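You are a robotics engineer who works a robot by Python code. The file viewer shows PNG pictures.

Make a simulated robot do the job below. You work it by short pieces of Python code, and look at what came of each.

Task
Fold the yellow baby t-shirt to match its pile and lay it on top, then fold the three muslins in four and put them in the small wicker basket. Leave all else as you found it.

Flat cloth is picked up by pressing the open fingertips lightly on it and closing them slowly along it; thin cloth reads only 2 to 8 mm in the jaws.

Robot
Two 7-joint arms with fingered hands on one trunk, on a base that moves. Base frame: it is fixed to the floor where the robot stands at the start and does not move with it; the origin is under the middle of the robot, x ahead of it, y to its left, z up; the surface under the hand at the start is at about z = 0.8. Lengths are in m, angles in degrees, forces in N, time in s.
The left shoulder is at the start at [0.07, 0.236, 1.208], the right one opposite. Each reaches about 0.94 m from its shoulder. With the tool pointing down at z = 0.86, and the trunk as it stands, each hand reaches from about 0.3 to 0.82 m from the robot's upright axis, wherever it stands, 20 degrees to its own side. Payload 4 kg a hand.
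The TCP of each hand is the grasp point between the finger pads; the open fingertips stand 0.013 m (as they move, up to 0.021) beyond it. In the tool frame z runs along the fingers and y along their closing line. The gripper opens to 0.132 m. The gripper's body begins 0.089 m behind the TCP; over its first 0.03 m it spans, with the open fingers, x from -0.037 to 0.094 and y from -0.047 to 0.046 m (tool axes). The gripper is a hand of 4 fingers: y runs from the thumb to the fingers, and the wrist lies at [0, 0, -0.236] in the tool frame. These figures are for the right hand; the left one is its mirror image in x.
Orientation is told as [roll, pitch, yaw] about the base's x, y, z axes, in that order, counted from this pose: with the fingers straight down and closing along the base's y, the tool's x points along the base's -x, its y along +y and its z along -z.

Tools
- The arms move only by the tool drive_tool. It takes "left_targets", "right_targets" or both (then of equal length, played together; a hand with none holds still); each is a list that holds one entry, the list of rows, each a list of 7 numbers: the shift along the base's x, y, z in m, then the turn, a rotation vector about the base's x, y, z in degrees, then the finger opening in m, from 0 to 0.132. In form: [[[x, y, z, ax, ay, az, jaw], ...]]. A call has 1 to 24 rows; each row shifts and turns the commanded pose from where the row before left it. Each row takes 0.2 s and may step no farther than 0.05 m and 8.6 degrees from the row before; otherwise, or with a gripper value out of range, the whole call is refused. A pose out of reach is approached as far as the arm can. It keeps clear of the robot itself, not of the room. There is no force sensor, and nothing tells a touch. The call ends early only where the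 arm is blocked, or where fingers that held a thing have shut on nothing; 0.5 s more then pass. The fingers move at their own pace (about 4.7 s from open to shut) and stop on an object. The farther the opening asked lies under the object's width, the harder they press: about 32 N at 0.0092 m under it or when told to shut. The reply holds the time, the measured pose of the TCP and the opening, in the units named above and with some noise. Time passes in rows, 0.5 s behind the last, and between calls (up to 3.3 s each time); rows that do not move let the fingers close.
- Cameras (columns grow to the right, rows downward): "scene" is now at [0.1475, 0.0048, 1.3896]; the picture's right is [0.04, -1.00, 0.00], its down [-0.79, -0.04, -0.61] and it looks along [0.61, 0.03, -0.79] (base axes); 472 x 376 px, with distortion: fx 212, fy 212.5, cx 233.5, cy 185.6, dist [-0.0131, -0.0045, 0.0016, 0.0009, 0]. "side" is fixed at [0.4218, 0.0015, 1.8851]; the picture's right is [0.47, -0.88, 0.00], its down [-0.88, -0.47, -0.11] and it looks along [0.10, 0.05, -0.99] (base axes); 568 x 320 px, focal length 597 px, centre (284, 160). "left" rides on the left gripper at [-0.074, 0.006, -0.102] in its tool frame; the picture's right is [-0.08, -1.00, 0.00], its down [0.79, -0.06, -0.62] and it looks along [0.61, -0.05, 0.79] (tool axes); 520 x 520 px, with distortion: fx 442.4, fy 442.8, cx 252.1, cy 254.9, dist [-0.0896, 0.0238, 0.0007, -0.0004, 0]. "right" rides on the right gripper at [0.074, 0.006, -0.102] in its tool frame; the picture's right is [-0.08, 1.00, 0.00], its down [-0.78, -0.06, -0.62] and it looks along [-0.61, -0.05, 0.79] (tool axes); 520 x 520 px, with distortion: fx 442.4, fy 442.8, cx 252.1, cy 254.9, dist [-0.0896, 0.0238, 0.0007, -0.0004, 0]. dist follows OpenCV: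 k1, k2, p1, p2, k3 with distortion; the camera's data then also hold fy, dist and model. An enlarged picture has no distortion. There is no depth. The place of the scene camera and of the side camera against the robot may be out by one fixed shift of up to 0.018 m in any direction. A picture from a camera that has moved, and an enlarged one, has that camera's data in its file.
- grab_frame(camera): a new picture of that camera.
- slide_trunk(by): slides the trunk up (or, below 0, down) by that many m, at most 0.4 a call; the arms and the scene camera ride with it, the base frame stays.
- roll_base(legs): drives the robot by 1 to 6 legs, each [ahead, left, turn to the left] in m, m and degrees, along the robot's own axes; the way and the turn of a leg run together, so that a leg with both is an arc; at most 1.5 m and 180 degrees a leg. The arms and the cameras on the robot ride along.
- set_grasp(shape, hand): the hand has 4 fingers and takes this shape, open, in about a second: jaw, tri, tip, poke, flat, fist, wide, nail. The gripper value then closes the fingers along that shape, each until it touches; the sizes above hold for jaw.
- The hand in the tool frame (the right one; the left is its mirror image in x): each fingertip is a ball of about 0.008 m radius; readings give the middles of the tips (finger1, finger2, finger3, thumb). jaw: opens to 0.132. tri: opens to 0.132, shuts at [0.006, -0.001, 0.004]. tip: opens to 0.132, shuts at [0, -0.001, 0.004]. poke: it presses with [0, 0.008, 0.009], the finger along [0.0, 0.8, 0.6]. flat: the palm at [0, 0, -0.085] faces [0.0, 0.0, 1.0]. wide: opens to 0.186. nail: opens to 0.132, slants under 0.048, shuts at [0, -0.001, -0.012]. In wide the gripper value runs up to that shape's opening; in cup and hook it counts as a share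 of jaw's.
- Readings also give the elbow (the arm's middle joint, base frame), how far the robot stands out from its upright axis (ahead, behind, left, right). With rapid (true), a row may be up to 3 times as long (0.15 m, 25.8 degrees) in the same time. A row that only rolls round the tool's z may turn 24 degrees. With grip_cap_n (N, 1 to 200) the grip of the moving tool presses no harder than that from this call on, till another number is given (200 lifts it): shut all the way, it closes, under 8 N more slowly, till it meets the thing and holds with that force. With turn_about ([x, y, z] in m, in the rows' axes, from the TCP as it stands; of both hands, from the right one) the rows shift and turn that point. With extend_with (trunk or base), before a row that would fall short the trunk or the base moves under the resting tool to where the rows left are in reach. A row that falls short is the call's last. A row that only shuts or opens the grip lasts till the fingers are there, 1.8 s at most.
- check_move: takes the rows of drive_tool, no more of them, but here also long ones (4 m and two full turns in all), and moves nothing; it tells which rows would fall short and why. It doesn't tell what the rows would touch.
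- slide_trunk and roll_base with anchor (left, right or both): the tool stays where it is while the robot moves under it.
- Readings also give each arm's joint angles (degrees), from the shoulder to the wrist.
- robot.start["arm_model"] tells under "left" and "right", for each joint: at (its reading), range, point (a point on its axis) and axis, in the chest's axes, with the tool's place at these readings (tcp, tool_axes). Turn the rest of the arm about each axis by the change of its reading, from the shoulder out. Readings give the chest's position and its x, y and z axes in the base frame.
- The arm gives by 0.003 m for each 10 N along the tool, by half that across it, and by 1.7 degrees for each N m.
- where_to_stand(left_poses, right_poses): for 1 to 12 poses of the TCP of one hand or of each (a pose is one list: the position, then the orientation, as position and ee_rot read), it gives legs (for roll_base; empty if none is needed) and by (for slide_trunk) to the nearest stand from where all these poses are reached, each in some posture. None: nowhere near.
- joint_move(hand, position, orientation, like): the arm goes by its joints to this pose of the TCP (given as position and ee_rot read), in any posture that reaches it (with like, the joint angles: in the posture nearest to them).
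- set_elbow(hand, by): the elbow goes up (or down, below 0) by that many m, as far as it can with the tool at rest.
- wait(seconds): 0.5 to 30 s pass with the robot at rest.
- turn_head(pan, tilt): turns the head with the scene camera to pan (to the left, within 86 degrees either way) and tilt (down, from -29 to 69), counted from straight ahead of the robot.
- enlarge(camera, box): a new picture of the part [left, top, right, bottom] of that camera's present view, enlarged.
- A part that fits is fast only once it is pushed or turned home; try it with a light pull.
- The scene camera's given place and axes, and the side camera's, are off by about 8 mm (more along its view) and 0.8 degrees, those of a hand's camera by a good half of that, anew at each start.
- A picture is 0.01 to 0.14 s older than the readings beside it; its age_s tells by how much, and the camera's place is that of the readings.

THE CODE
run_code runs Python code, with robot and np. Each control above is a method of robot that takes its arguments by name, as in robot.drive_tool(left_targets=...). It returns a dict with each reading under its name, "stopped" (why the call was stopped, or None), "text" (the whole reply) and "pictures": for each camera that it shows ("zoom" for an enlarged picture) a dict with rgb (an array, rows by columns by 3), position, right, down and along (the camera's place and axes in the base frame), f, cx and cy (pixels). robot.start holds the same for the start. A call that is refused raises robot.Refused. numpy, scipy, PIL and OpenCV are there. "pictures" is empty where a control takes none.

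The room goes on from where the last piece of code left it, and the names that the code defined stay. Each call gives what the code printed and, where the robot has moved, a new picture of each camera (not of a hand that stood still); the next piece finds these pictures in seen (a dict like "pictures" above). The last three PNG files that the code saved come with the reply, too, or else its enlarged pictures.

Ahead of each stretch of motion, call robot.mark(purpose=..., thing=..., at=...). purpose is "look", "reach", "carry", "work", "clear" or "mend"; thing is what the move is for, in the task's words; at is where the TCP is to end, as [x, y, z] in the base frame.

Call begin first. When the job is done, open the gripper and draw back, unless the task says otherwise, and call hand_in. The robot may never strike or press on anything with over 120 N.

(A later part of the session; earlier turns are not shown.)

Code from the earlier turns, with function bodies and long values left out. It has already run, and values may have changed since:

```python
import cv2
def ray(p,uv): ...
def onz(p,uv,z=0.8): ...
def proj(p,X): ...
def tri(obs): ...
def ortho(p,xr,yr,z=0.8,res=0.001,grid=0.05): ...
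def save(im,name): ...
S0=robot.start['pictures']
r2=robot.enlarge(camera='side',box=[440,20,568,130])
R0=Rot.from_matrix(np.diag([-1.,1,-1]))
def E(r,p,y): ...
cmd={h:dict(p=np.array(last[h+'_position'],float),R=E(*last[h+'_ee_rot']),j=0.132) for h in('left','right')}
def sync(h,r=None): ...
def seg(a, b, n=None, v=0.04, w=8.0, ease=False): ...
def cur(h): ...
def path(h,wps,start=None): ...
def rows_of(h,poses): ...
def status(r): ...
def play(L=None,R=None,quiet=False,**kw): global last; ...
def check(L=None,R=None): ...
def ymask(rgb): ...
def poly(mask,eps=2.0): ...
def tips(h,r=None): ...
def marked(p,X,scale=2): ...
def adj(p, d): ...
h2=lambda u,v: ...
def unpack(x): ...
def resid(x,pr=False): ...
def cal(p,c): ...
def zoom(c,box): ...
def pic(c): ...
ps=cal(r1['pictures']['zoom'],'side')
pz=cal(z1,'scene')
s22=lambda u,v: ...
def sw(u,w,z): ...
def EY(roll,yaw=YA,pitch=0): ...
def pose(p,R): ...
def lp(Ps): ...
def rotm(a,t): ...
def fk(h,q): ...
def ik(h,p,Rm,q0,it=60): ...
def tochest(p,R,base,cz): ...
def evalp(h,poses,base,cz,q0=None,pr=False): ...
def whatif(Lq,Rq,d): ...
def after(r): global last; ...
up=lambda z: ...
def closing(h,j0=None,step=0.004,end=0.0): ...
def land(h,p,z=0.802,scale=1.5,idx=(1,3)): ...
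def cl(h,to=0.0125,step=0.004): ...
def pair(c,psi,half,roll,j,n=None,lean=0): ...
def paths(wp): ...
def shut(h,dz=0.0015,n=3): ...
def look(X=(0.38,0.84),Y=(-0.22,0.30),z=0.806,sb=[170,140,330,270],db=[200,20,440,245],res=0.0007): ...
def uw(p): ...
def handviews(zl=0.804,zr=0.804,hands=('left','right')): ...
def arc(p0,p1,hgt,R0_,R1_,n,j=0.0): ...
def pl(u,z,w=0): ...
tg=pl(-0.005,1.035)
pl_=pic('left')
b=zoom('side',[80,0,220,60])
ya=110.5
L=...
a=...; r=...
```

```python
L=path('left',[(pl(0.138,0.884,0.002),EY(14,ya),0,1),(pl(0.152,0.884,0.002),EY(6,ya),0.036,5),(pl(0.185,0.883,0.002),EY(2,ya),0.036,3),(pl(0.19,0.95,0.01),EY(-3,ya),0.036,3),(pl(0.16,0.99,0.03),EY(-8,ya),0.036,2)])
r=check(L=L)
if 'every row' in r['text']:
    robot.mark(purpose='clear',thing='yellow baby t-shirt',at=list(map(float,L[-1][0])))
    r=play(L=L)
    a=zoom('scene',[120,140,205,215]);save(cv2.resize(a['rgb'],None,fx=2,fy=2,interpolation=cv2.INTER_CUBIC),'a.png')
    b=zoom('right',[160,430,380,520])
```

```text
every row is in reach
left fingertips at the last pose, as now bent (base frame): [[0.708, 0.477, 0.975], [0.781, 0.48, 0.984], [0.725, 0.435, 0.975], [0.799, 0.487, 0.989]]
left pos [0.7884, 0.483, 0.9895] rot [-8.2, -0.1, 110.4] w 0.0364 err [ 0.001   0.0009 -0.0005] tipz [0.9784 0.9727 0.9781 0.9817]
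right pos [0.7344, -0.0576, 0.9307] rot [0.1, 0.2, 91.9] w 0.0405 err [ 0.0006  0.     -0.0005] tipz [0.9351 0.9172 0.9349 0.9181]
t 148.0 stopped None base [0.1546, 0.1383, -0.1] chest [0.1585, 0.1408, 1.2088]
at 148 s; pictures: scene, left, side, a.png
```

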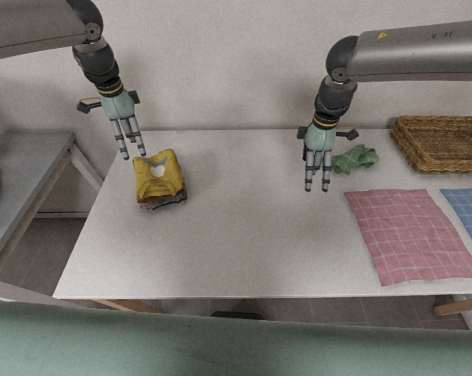

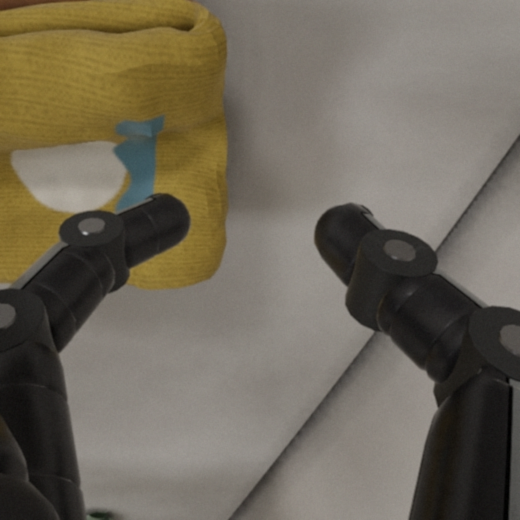

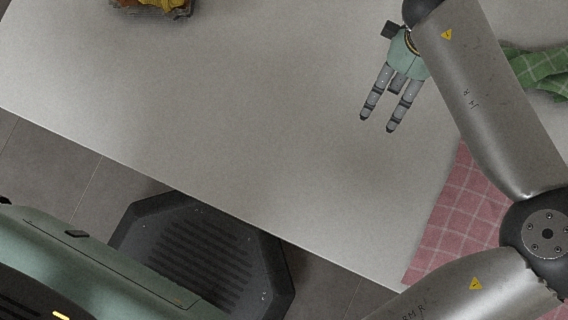

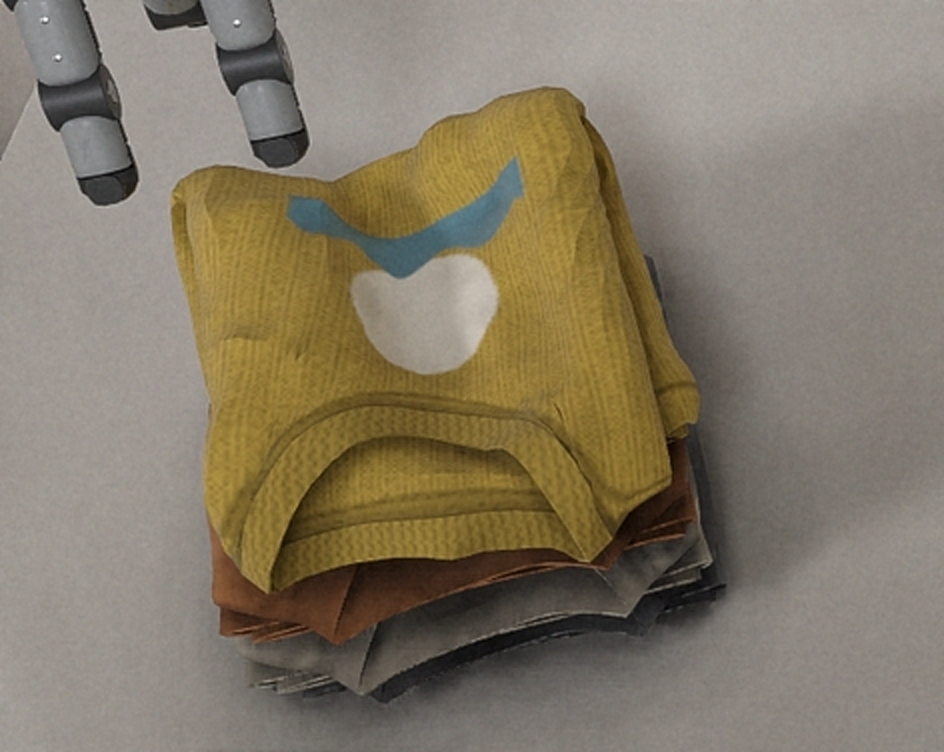

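```python
pl_=pic('left');s_=zoom('side',[100,0,205,40])
save(b['rgb'],'b.png');save(s_['rgb'],'c.png')
print('wave L',tri([(pl_,(163,118)),(a,h2(292,197))]))
print('wave R/top',tri([(pl_,(12,155)),(a,h2(420,374))]))
print('far left',tri([(pl_,(215,14)),(a,h2(183,175))]))
print('far right',tri([(pl_,(212,282)),(a,h2(570,92))]))
print('dent',tri([(pl_,(113,150)),(a,h2(402,276))]))
save(np.hstack([ortho(a,(0.58,0.86),(0.28,0.58),z=0.875,res=0.0005),ortho(pl_,(0.58,0.86),(0.28,0.58),z=0.885,res=0.0005)]),'a.png')
```

```text
wave L (array([0.7649, 0.4731, 0.8947]), [0.0012205333774753377, 0.0012205333774750792])
wave R/top (array([0.7046, 0.4202, 0.8755]), [0.003052018559625268, 0.003052018559625178])
far left (array([0.7733, 0.518 , 0.8915]), [0.005210022651909909, 0.005210022651909744])
far right (array([0.8207, 0.3909, 0.895 ]), [0.00020715558843514004, 0.0002071555884350689])
dent (array([0.7498, 0.4389, 0.8726]), [0.00235087043069412, 0.0023508704306942044])
at 148 s; pictures: b.png, c.png, a.png
```

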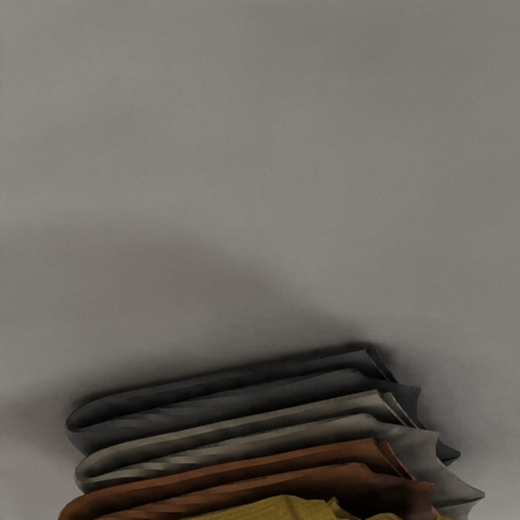

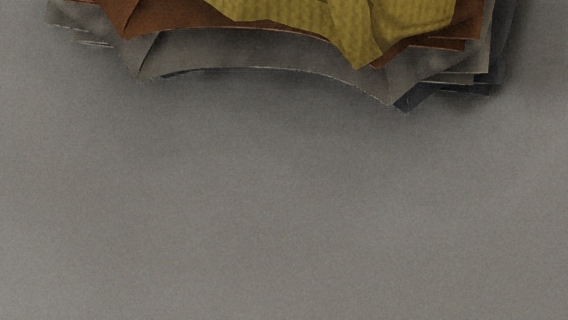

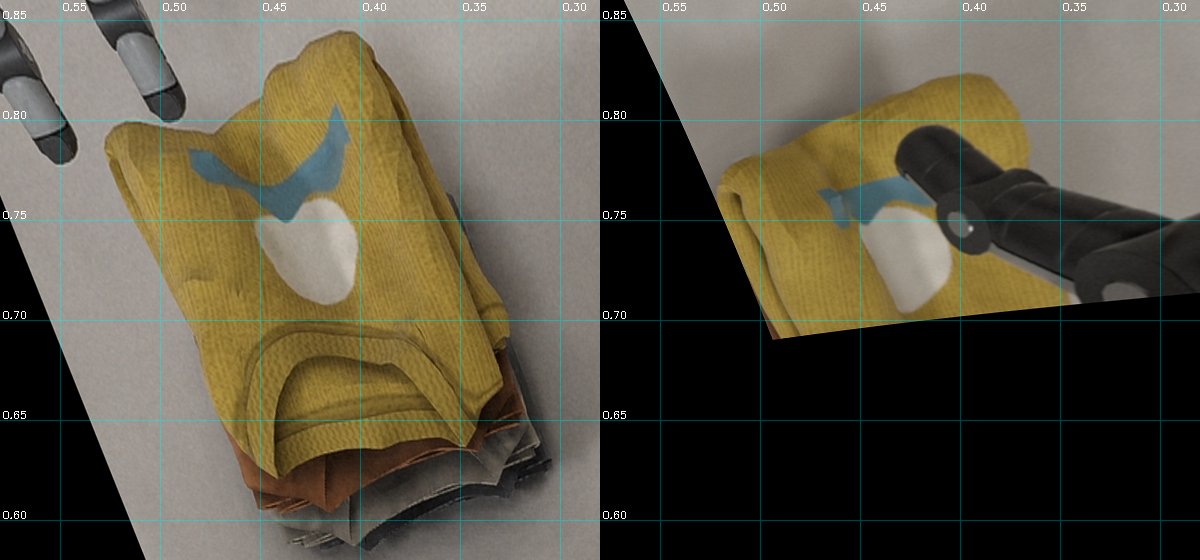

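```python
e=EY(1,ya)
def pat(w): return [(pl(0.122,0.925,w),e,0.03,3),(pl(0.122,0.885,w),e,0.03,2),(pl(0.122,0.872,w),e,0.03,2),(pl(0.122,0.872,w),e,0.03,1),(pl(0.122,0.925,w),e,0.03,2)]
L=path('left',pat(0.054)+pat(-0.054)+[([0.72,0.26,0.95],EY(0,100),0.03,4)])
r=check(L=L)
if 'every row' in r['text']:
    robot.mark(purpose='work',thing='yellow baby t-shirt',at=list(map(float,pl(0.122,0.872,-0.054))))
    r=play(L=L)
    a=zoom('scene',[120,140,205,215]);save(cv2.resize(a['rgb'],None,fx=2,fy=2,interpolation=cv2.INTER_CUBIC),'a.png')
```

```text
every row is in reach
left fingertips at the last pose, as now bent (base frame): [[0.615, 0.266, 0.961], [0.694, 0.256, 0.944], [0.625, 0.221, 0.96], [0.747, 0.266, 0.946]]
left pos [0.7197, 0.2614, 0.9491] rot [-0.3, -0.1, 100.3] w 0.0309 err [-0.0003  0.0014 -0.0009] tipz [0.9536 0.9361 0.9523 0.9376]
right pos [0.7339, -0.0575, 0.9309] rot [0.1, 0.1, 91.9] w 0.0405 err [ 0.0001  0.0001 -0.0003] tipz [0.9352 0.9174 0.9351 0.9183]
t 153.4 stopped None base [0.1546, 0.1383, -0.1] chest [0.1577, 0.1406, 1.2082]
at 153 s; pictures: scene, left, side, a.png
```

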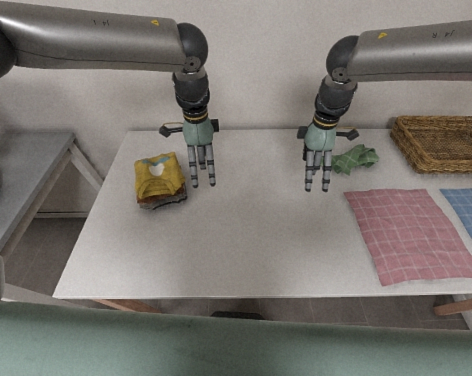

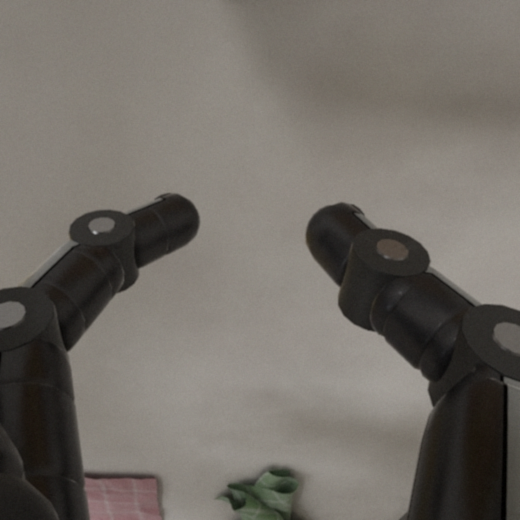

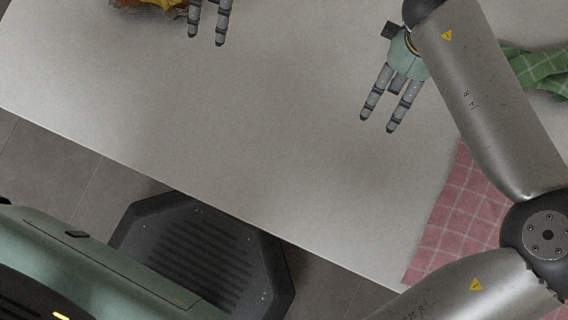

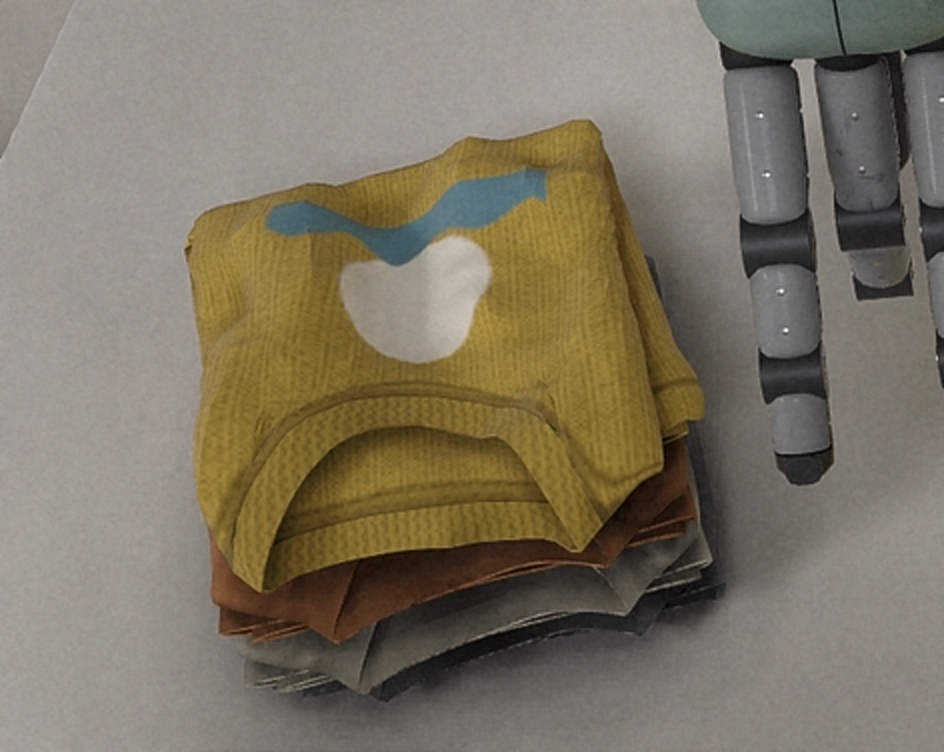

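```python
a=zoom('scene',[372,100,472,185]);sc=pic('scene')
b0=cal(r2['pictures']['zoom'],'side')
bz=cal(S0['scene'],'scene')
im=cv2.resize(S0['scene']['rgb'][80:170,335:472],None,fx=7,fy=7,interpolation=cv2.INTER_CUBIC);save(im,'a.png')
save(cv2.resize(a['rgb'],None,fx=2,fy=2,interpolation=cv2.INTER_CUBIC),'b.png')
save(np.vstack([ortho(bz,(0.35,1.3),(-1.2,0.0),z=0.8,res=0.0015,grid=0.1)]),'c.png')
for uv in[(399,240),(408,255),(430,290),(448,325)]: print(uv,onz(bz,uv,0.0))
print('back wall/table edge',onz(bz,(250,109),0.8),onz(bz,(340,108),0.8),onz(sc,(380,129),0.8))
```

```text
(399, 240) [ 0.7851 -1.1161  0.    ]
(408, 255) [ 0.6794 -1.1329 -0.    ]
(430, 290) [ 0.4636 -1.1751 -0.    ]
(448, 325) [ 0.2803 -1.1901  0.    ]
back wall/table edge [ 1.0749 -0.0243  0.8   ] [ 1.1079 -0.4764  0.8   ] [ 1.0986 -0.477   0.8   ]
at 153 s; pictures: a.png, b.png, c.png
```

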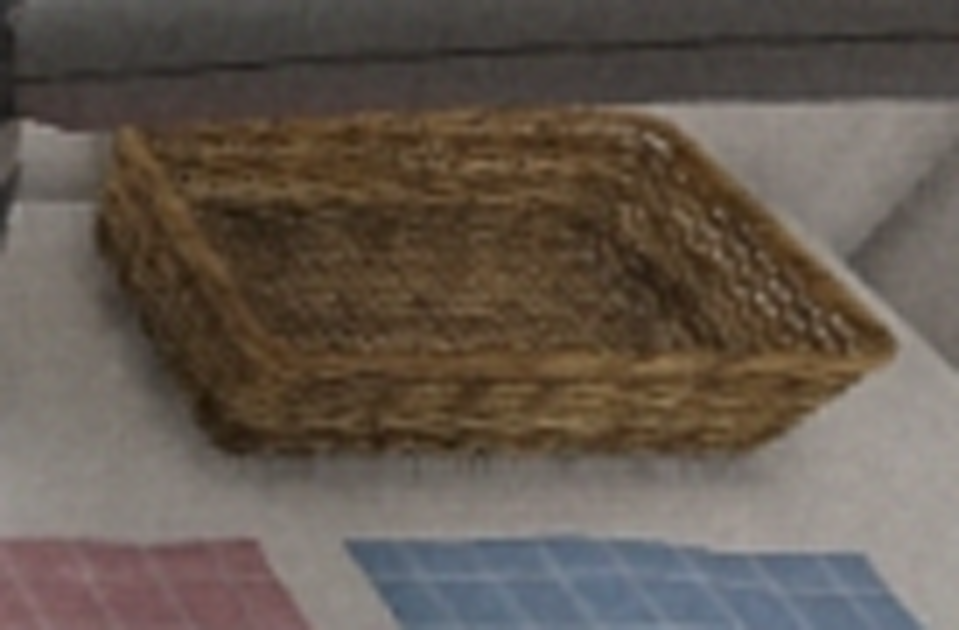

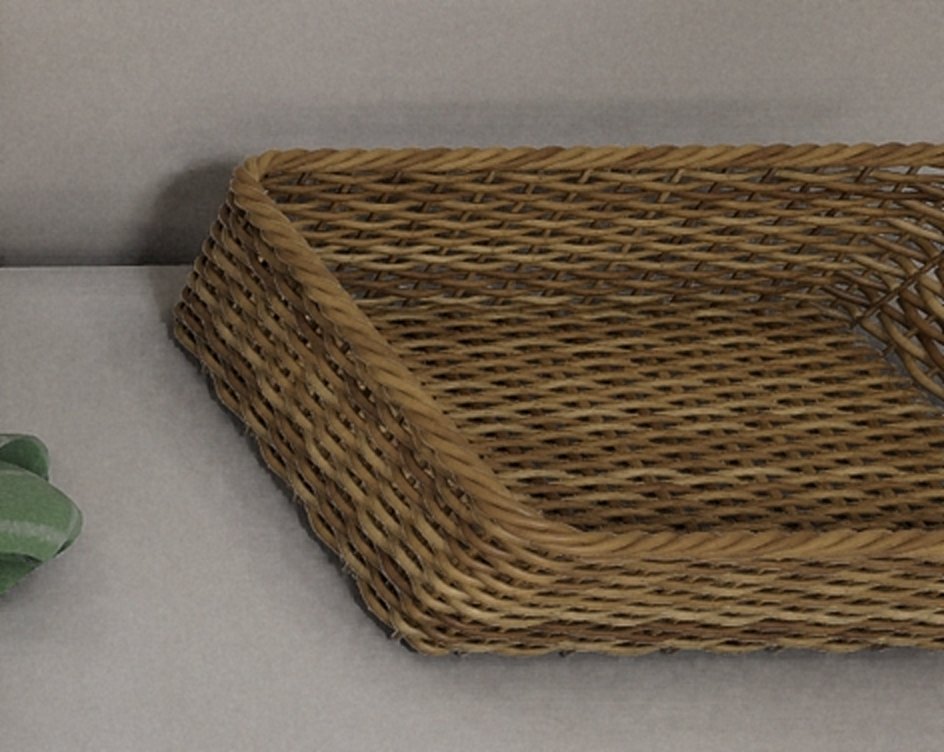

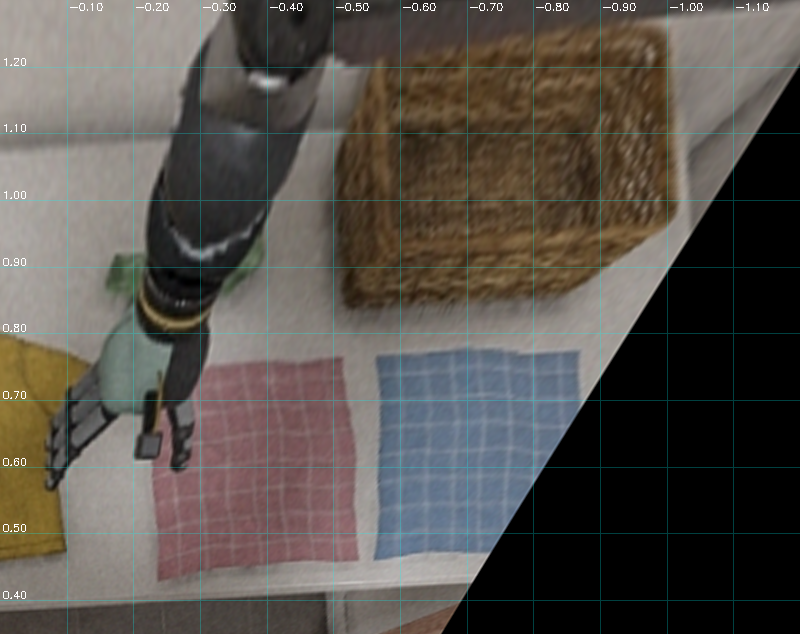

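```python
robot.mark(purpose='reach',thing='pink muslin',at=[0.45,-0.25,0.8125])
after(robot.roll_base(legs=[[-0.02,-0.515,0]]))
sc=pic('scene');a=zoom('scene',[150,130,340,300])
save(ortho(a,(0.38,0.95),(-0.65,-0.1),z=0.801,res=0.0007),'b.png')
g=zoom('scene',[170,125,270,185])
save(cv2.resize(g['rgb'],None,fx=2,fy=2,interpolation=cv2.INTER_CUBIC),'a.png')
```

```text
left pos [0.6983, -0.2427, 0.9494] rot [-0.2, -0.1, 100.1] w 0.0309 err [0. 0. 0.] tipz [0.9541 0.9364 0.9528 0.9379]
right pos [0.7114, -0.5616, 0.9309] rot [0.0, 0.1, 91.7] w 0.0405 err [0. 0. 0.] tipz [0.935  0.9174 0.935  0.9184]
t 156.8 stopped None base [0.1333, -0.3637, -0.6] chest [0.136, -0.3617, 1.2083]
at 157 s; pictures: scene, right, left, side, b.png, a.png
```

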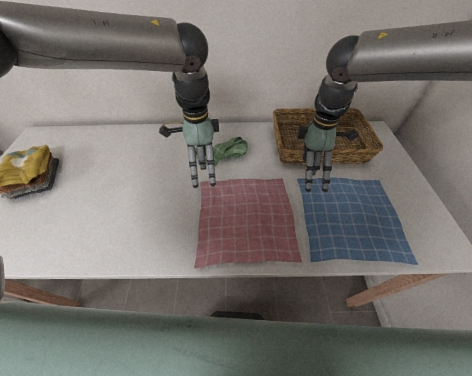

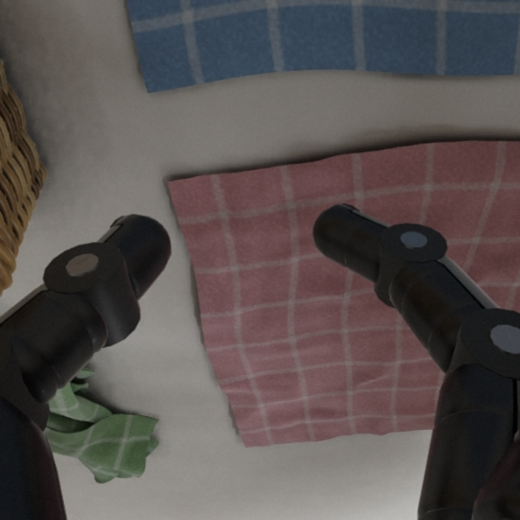

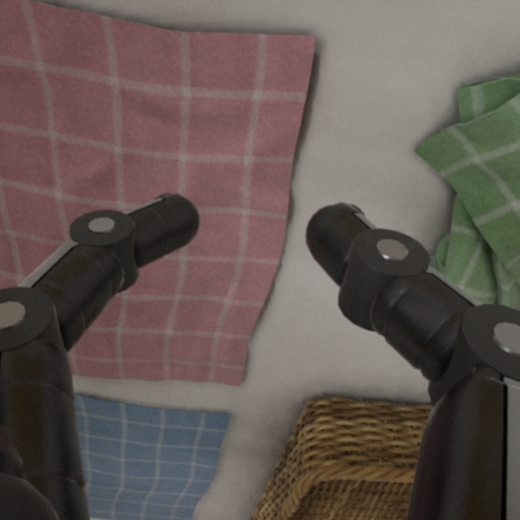

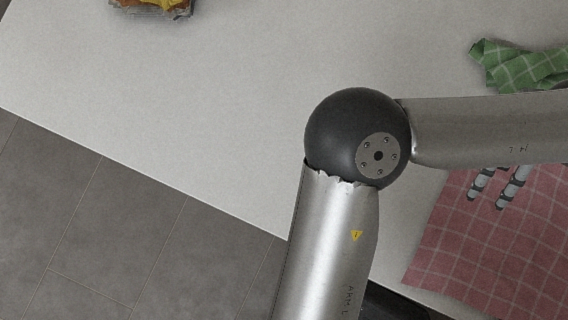

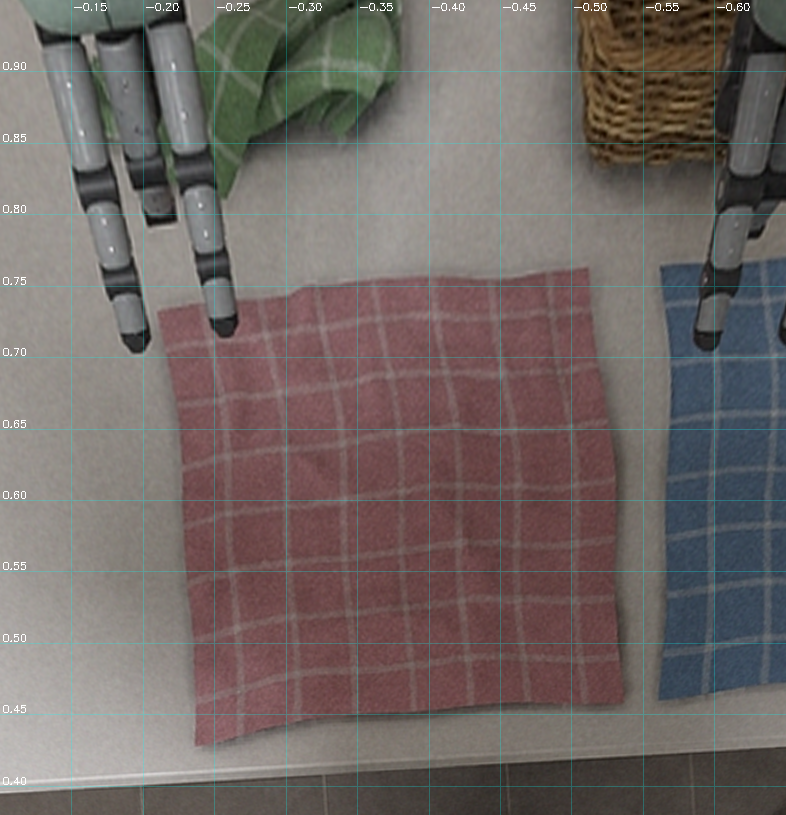

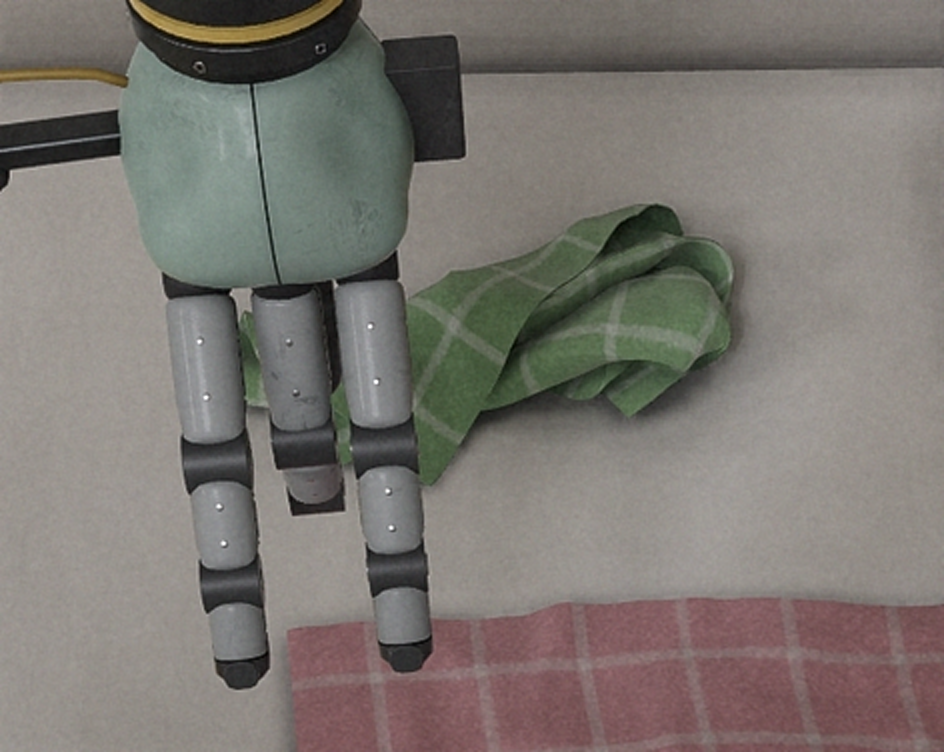

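```python
gL=np.array([0.4485,-0.251,0.8123]);gR=np.array([0.4735,-0.519,0.8123]);eL=EY(2,99);eR=EY(2,94)
L=path('left',[(gL+[0.05,0,0.07],eL,0.028,6),(gL+up(0.028),eL,0.028,3)])
R=path('right',[(gR+[0.05,0,0.07],eR,0.028,6),(gR+up(0.028),eR,0.028,3)])
chk=[pair((0.462,-0.385,0.8123),5,0.1345,2,0.028),pair((0.46,-0.385,0.95),5,0.1345,2,0),pair((0.69,-0.365,0.825),5,0.1345,10,0),pair((0.74,-0.365,0.82),5,0.1345,2,0)]
r=check(L=L+[w[0][:3] for w in chk],R=R+[w[1][:3] for w in chk])
if 'every row' in r['text']:
    r=play(L=L,R=R);S=handviews(0.801,0.801)
```

```text
every row is in reach
left fingertips at the last pose, as now bent (base frame): [[0.625, -0.216, 0.836], [0.706, -0.232, 0.815], [0.629, -0.262, 0.835], [0.754, -0.228, 0.816]]
right fingertips at the last pose, as now bent (base frame): [[0.653, -0.53, 0.835], [0.724, -0.501, 0.816], [0.648, -0.485, 0.835], [0.782, -0.496, 0.815]]
left pos [0.4492, -0.2503, 0.84] rot [2.0, -0.1, 98.9] w 0.0279 err [ 0.0007  0.0007 -0.0003] tipz [0.8472 0.828  0.8469 0.8272]
right pos [0.4737, -0.5185, 0.8404] rot [1.8, 0.2, 94.1] w 0.0272 err [0.0002 0.0005 0.0001] tipz [0.8459 0.8281 0.8476 0.8281]
t 159.8 stopped None base [0.1333, -0.3637, -0.6] chest [0.1352, -0.3609, 1.208]
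at 160 s; pictures: scene, right, left, side, c.png
```

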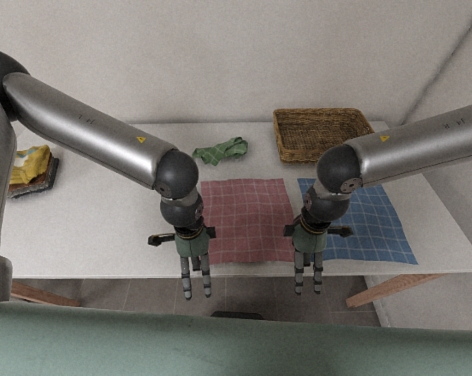

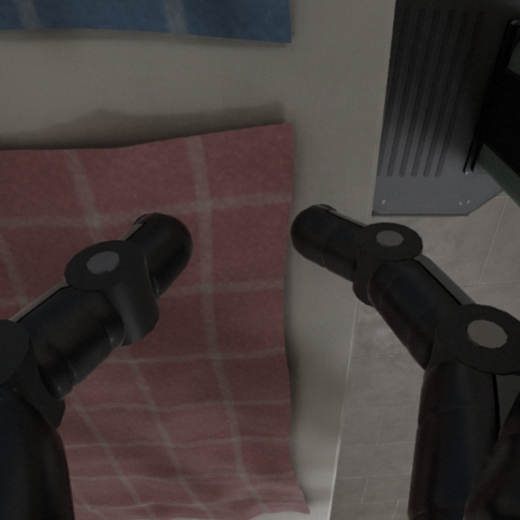

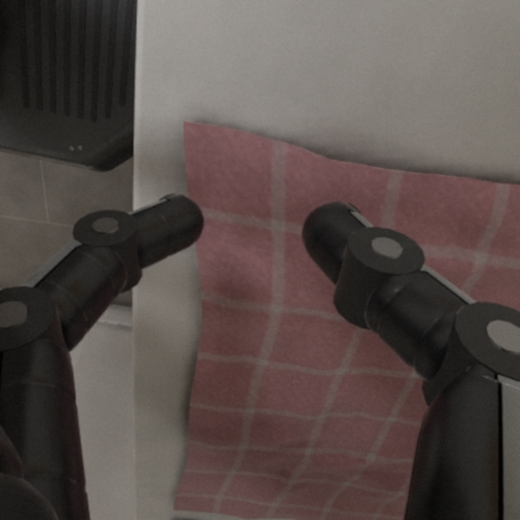

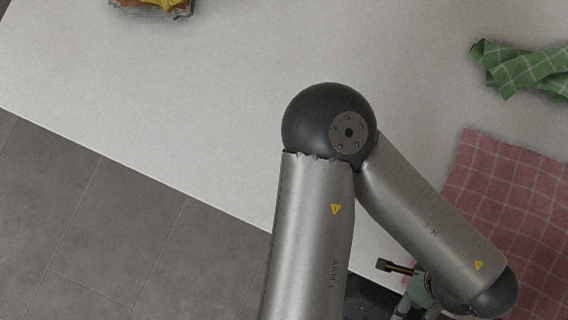

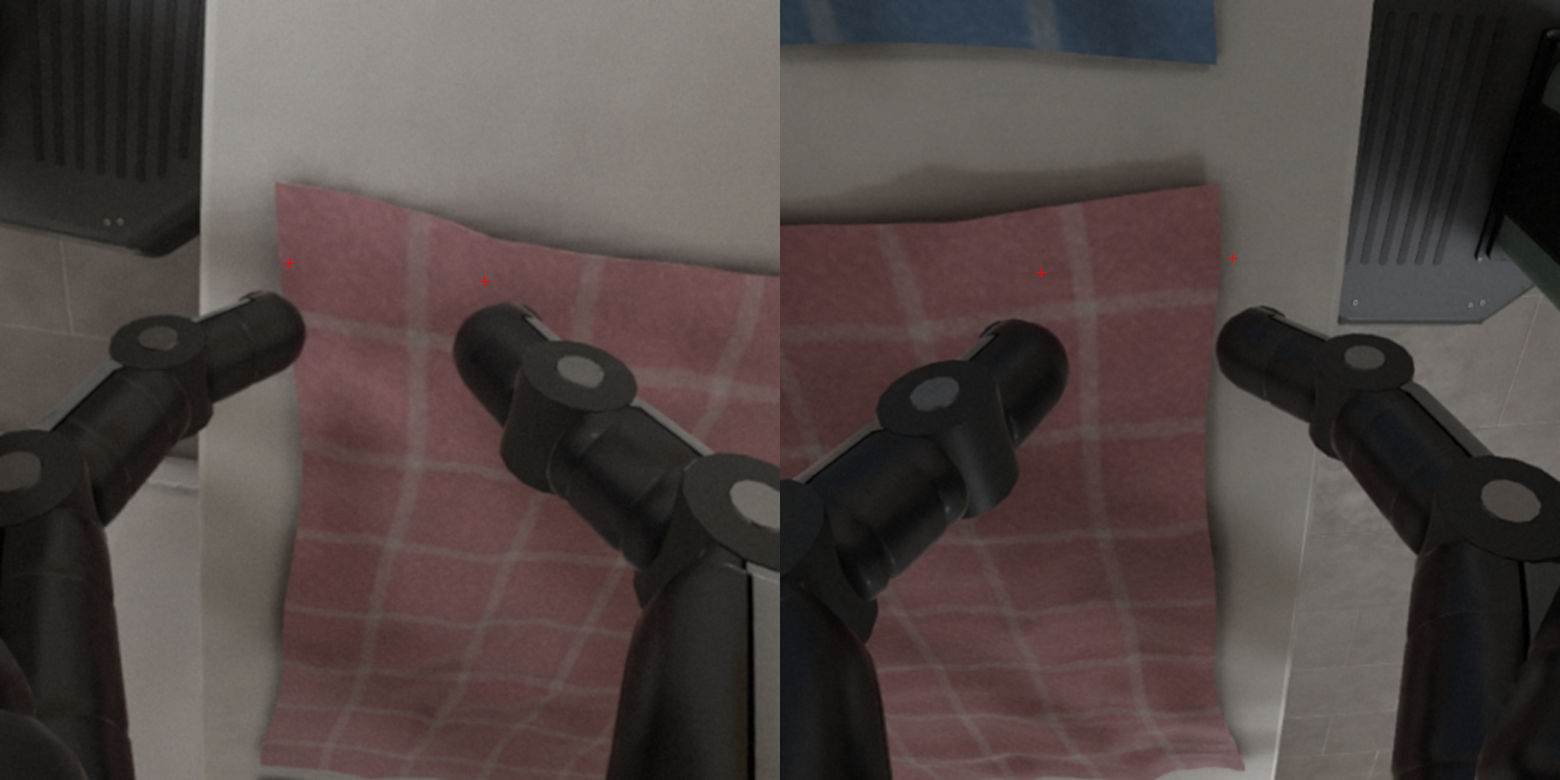

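```python
gL=gL+[-0.008,-0.001,0];gR=gR+[-0.003,0,0]
def pinch(h,g,e,j0,n1=2,jend=0.012):
    out=path(h,[(g+up(0.005),e,j0,n1),(g,e,j0,2)])
    js=np.linspace(j0,jend,int(round((j0-jend)/0.004))+1)[1:]
    return out+[(g,e,float(j)) for j in js]
robot.mark(purpose='work',thing='pink muslin',at=list(map(float,gL)))
r=play(L=pinch('left',gL,eL,0.028),R=pinch('right',gR,eR,0.028))
print(r['left_fingertips'],r['right_fingertips'])
```

```text
left pos [0.4404, -0.2515, 0.8139] rot [1.9, -0.1, 98.9] w 0.0116 err [-0.0001  0.0005  0.0016] tipz [0.8189 0.8009 0.821  0.8019]
right pos [0.4712, -0.5189, 0.8135] rot [1.9, 0.2, 94.2] w 0.0116 err [0.0007 0.0001 0.0012] tipz [0.821  0.8009 0.8209 0.8016]
t 163.0 stopped None base [0.1332, -0.3637, -0.6] chest [0.1338, -0.361, 1.2086]
[[-0.0223, 0.0997, -0.0097], [0.0, 0.0133, 0.0054], [0.0227, 0.1023, -0.0118], [-0.0004, -0.0135, 0.0036]] [[0.0234, 0.1035, -0.012], [-0.0004, 0.0144, 0.0051], [-0.0231, 0.1029, -0.0121], [0.0002, -0.0143, 0.0034]]
at 163 s; pictures: scene, right, left, side
```

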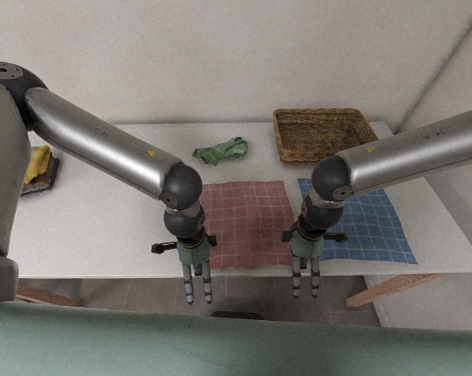

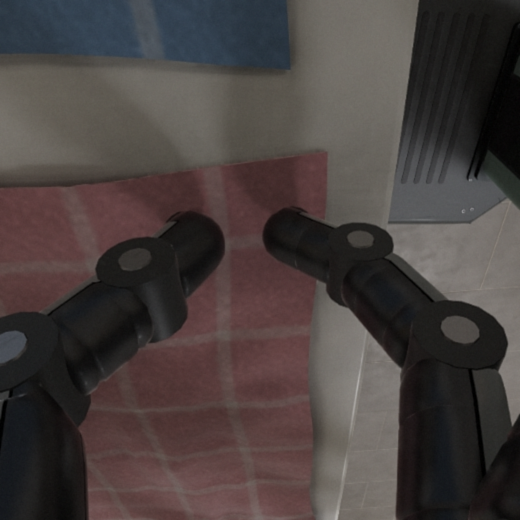

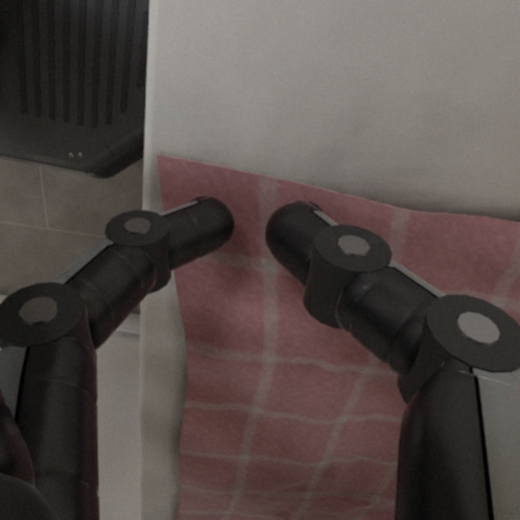

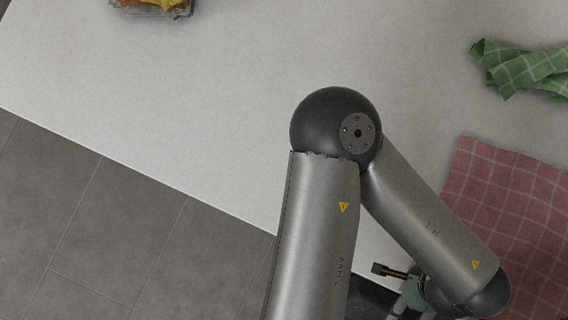

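```python
S={c:pic(c) for c in('left','right')}
cl_=onz(S['left'],(158,153),0.801);el_=onz(S['left'],(172,235),0.801);cr_=onz(S['right'],(327,151),0.801);er_=onz(S['right'],(326,215),0.801)
print(cl_,el_,cr_,er_)
dvec=lambda yaw:np.array([np.sin(np.radians(yaw)),-np.cos(np.radians(yaw)),0])  # toward the thumb
tvec=lambda yaw:np.array([np.cos(np.radians(yaw)),np.sin(np.radians(yaw)),0])
gL=cl_-0.020*tvec(97)+0.033*dvec(97);gR=cr_+0.020*tvec(94)+0.033*dvec(94);gL[2]=gR[2]=0.8113
eL=EY(0.3,97);eR=EY(0.3,94)
print(gL,gR)
robot.mark(purpose='mend',thing='pink muslin',at=list(map(float,gL)))
def regrip(h,g,e,j0):
    p,R_,j=cur(h)
    out=path(h,[(p+up(0.008),R_,j,1),(g+up(0.009),e,j0,5),(g,e,j0,2)])
    js=np.linspace(j0,0.012,int(round((j0-0.012)/0.003))+1)[1:]
    return out+[(g,e,float(j)) for j in js]
L=regrip('left',gL,eL,0.042);R=regrip('right',gR,eR,0.042)
r=play(L=L[:8],R=R[:8]);print(r['left_fingertips'],r['right_fingertips'])
r=play(L=L[8:],R=R[8:]);print(r['left_fingertips'],r['right_fingertips'])
```

```text
[ 0.4099 -0.2365  0.801 ] [ 0.4173 -0.2632  0.801 ] [ 0.4453 -0.5408  0.801 ] [ 0.4436 -0.5196  0.801 ]
[ 0.4451 -0.2523  0.8113] [ 0.4768 -0.5185  0.8113]
left pos [0.4452, -0.2522, 0.8135] rot [0.5, 0.0, 97.0] w 0.0428 err [0.0001 0.0001 0.0022] tipz [0.8165 0.8007 0.8189 0.8013]
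right pos [0.4775, -0.5184, 0.8126] rot [0.2, 0.1, 94.2] w 0.0432 err [0.0007 0.0001 0.0013] tipz [0.817  0.8003 0.817  0.801 ]
t 165.1 stopped None base [0.1333, -0.3637, -0.6] chest [0.134, -0.3608, 1.209]
[[-0.0232, 0.1005, -0.0101], [-0.0001, 0.0291, 0.0051], [0.0231, 0.1029, -0.0125], [0.0001, -0.0292, 0.0039]] [[0.0234, 0.1035, -0.012], [-0.0002, 0.0287, 0.0044], [-0.0231, 0.1029, -0.0121], [-0.0007, -0.0307, 0.0035]]
left pos [0.4448, -0.252, 0.8129] rot [0.3, 0.1, 97.0] w 0.0105 err [-0.0003  0.0003  0.0016] tipz [0.8179 0.8009 0.8179 0.8029]
right pos [0.4768, -0.5179, 0.8119] rot [0.3, 0.1, 94.3] w 0.0105 err [-0.      0.0006  0.0006] tipz [0.8152 0.7997 0.8117 0.8018]
t 169.1 stopped None base [0.1333, -0.3637, -0.6] chest [0.1341, -0.3609, 1.2089]
[[-0.0231, 0.1018, -0.0125], [-0.0001, 0.0096, 0.0041], [0.0229, 0.102, -0.0124], [0.0, -0.0125, 0.0019]] [[0.023, 0.1013, -0.0107], [0.0, 0.0101, 0.0043], [-0.0224, 0.0961, -0.0073], [-0.0006, -0.0122, 0.002]]
at 169 s; pictures: scene, right, left, side
```

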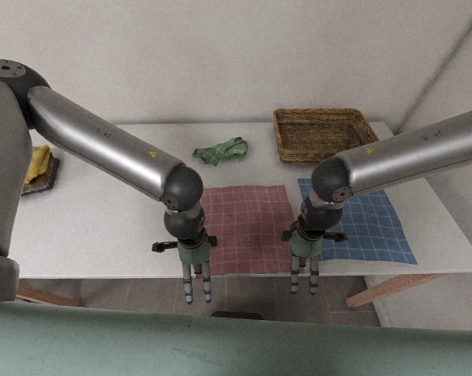

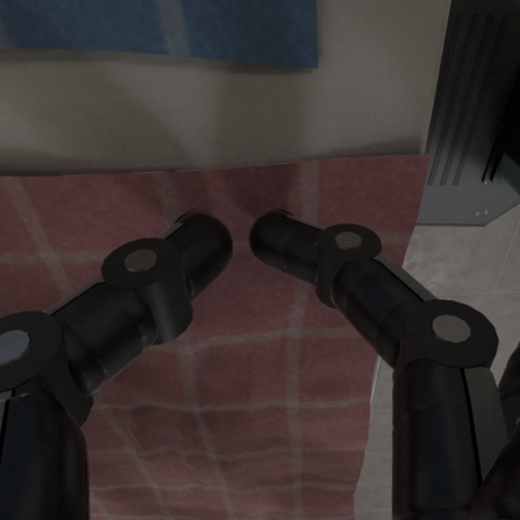

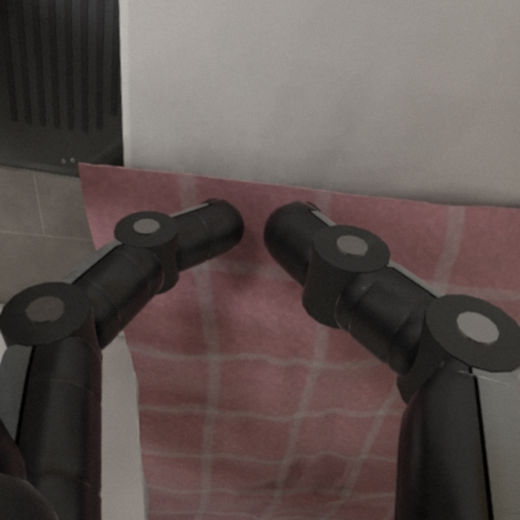

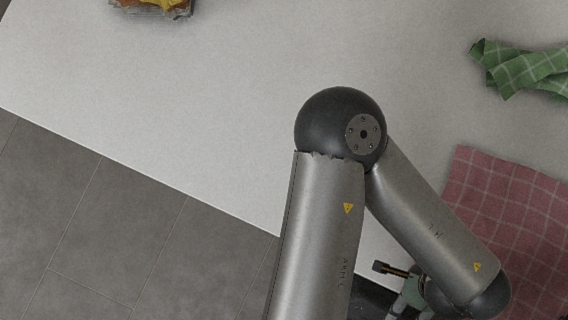

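```python
import os
fs=sorted(os.listdir('.'));print([f for f in fs if f[:3].isdigit() and 138<=int(f[:3])<=147])
a=zoom('left',[170,160,340,300]);b=zoom('right',[170,170,340,310])
save(np.hstack([a['rgb'],b['rgb']]),'a.png')
```

```text
[]
at 169 s; pictures: a.png
```

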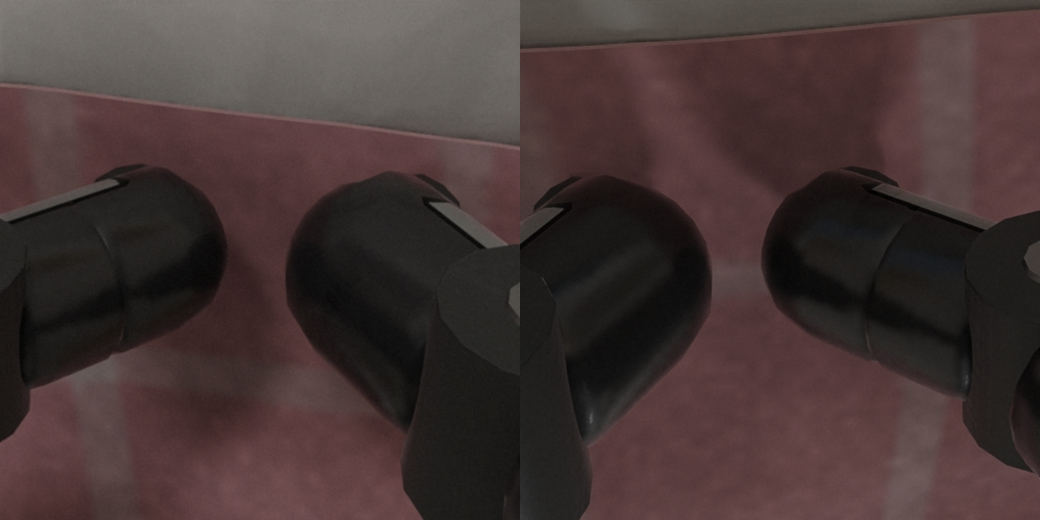

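```python
def status(r):
    for h in('left','right'):
        t=np.array(r[h+'_fingertips']);R=E(*r[h+'_ee_rot'])*R0
        tz=(R.apply(t)+np.array(r[h+'_position']))[:,2]-np.array([.008,.008,.008,.010])
        print(h,'pos',r[h+'_position'],'rot',r[h+'_ee_rot'],'w',r[h+'_grip_width'],'err',(np.array(r[h+'_position'])-cmd[h]['p']).round(4),'tip bottoms',tz.round(4))
    print('t',r['clock'],'stopped',r['stopped'],'base',r['robot x, y, heading'],'chest',r['chest position'])
def opening(h,g,yaw):
    out=[]
    for k,j in enumerate(np.linspace(0.016,0.046,7)):
        out.append((g+dvec(yaw)*0.004*(k+1)/7,EY(1.2,yaw),float(j)))
    g2=g+dvec(yaw)*0.004;g2[2]=0.8105
    return out+[(g2,EY(1.2,yaw),0.046),(g2,EY(-1.2,yaw),0.046)]
r=play(L=opening('left',gL,97),R=opening('right',gR,94))
print(r['left_fingertips'],r['right_fingertips'])
```

```text
left pos [0.4512, -0.2515, 0.8111] rot [-1.2, 0.3, 96.9] w 0.0394 err [0.0021 0.0003 0.0006] tip bottoms [0.8078 0.8009 0.8082 0.8003]
right pos [0.4826, -0.5178, 0.8119] rot [-1.1, 0.1, 93.8] w 0.0435 err [0.0018 0.0004 0.0014] tip bottoms [0.8127 0.7987 0.8128 0.7995]
t 174.8 stopped None base [0.1333, -0.3637, -0.6] chest [0.1346, -0.3608, 1.2086]
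[[-0.0234, 0.0972, -0.0069], [-0.0002, 0.0198, 0.0018], [0.0237, 0.0972, -0.007], [0.0002, -0.028, 0.0014]] [[0.023, 0.1013, -0.0107], [-0.0001, 0.0239, 0.0047], [-0.0229, 0.1005, -0.0109], [0.0, -0.0331, 0.003]]
at 175 s; pictures: scene, right, left, side
```

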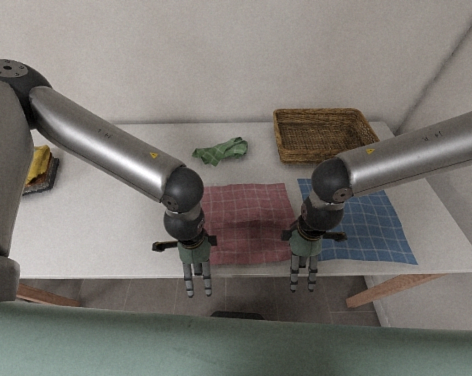

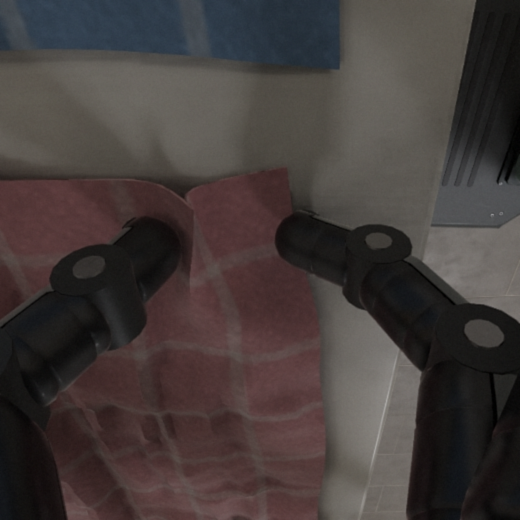

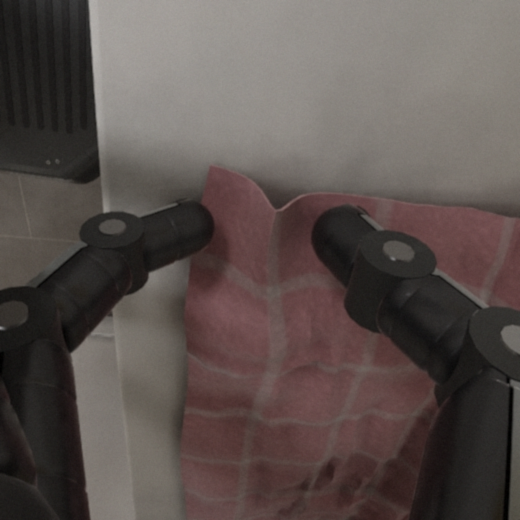

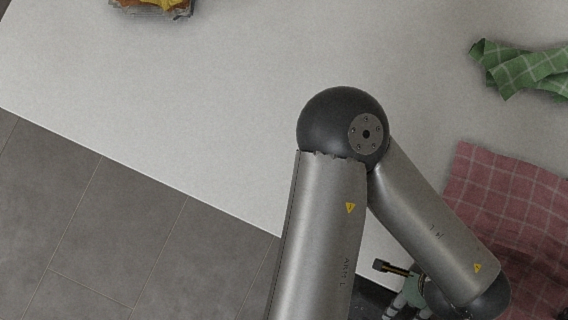

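```python
robot.mark(purpose='work',thing='pink muslin',at=list(map(float,cur('left')[0])))
def closeonly(h,js,dz=0.0,e=None):
    p,R_,j=cur(h);return [(p+up(dz),e or R_,float(j)) for j in js]
js=np.arange(0.036,0.011,-0.004)
r=play(L=closeonly('left',js,0.0007,EY(-0.6,97)),R=closeonly('right',js,0.0007,EY(-0.6,94)))
print(r['left_fingertips'],r['right_fingertips'])
```

```text
left pos [0.4503, -0.2508, 0.812] rot [-0.9, 0.2, 96.8] w 0.0102 err [0.0012 0.001  0.0008] tip bottoms [0.7999 0.8024 0.8002 0.8004]
right pos [0.4818, -0.5181, 0.8121] rot [-0.7, 0.1, 93.9] w 0.0122 err [0.001  0.0001 0.0009] tip bottoms [0.8129 0.8    0.8121 0.8003]
t 177.9 stopped None base [0.1333, -0.3637, -0.6] chest [0.1346, -0.3608, 1.2089]
[[-0.0228, 0.0787, 0.0028], [0.0003, 0.0055, 0.0015], [0.0225, 0.0812, 0.0026], [-0.0008, -0.0128, 0.0018]] [[0.0233, 0.1005, -0.01], [-0.0005, 0.0116, 0.004], [-0.0232, 0.1004, -0.0093], [-0.001, -0.0131, 0.002]]
at 178 s; pictures: scene, right, left, side
```

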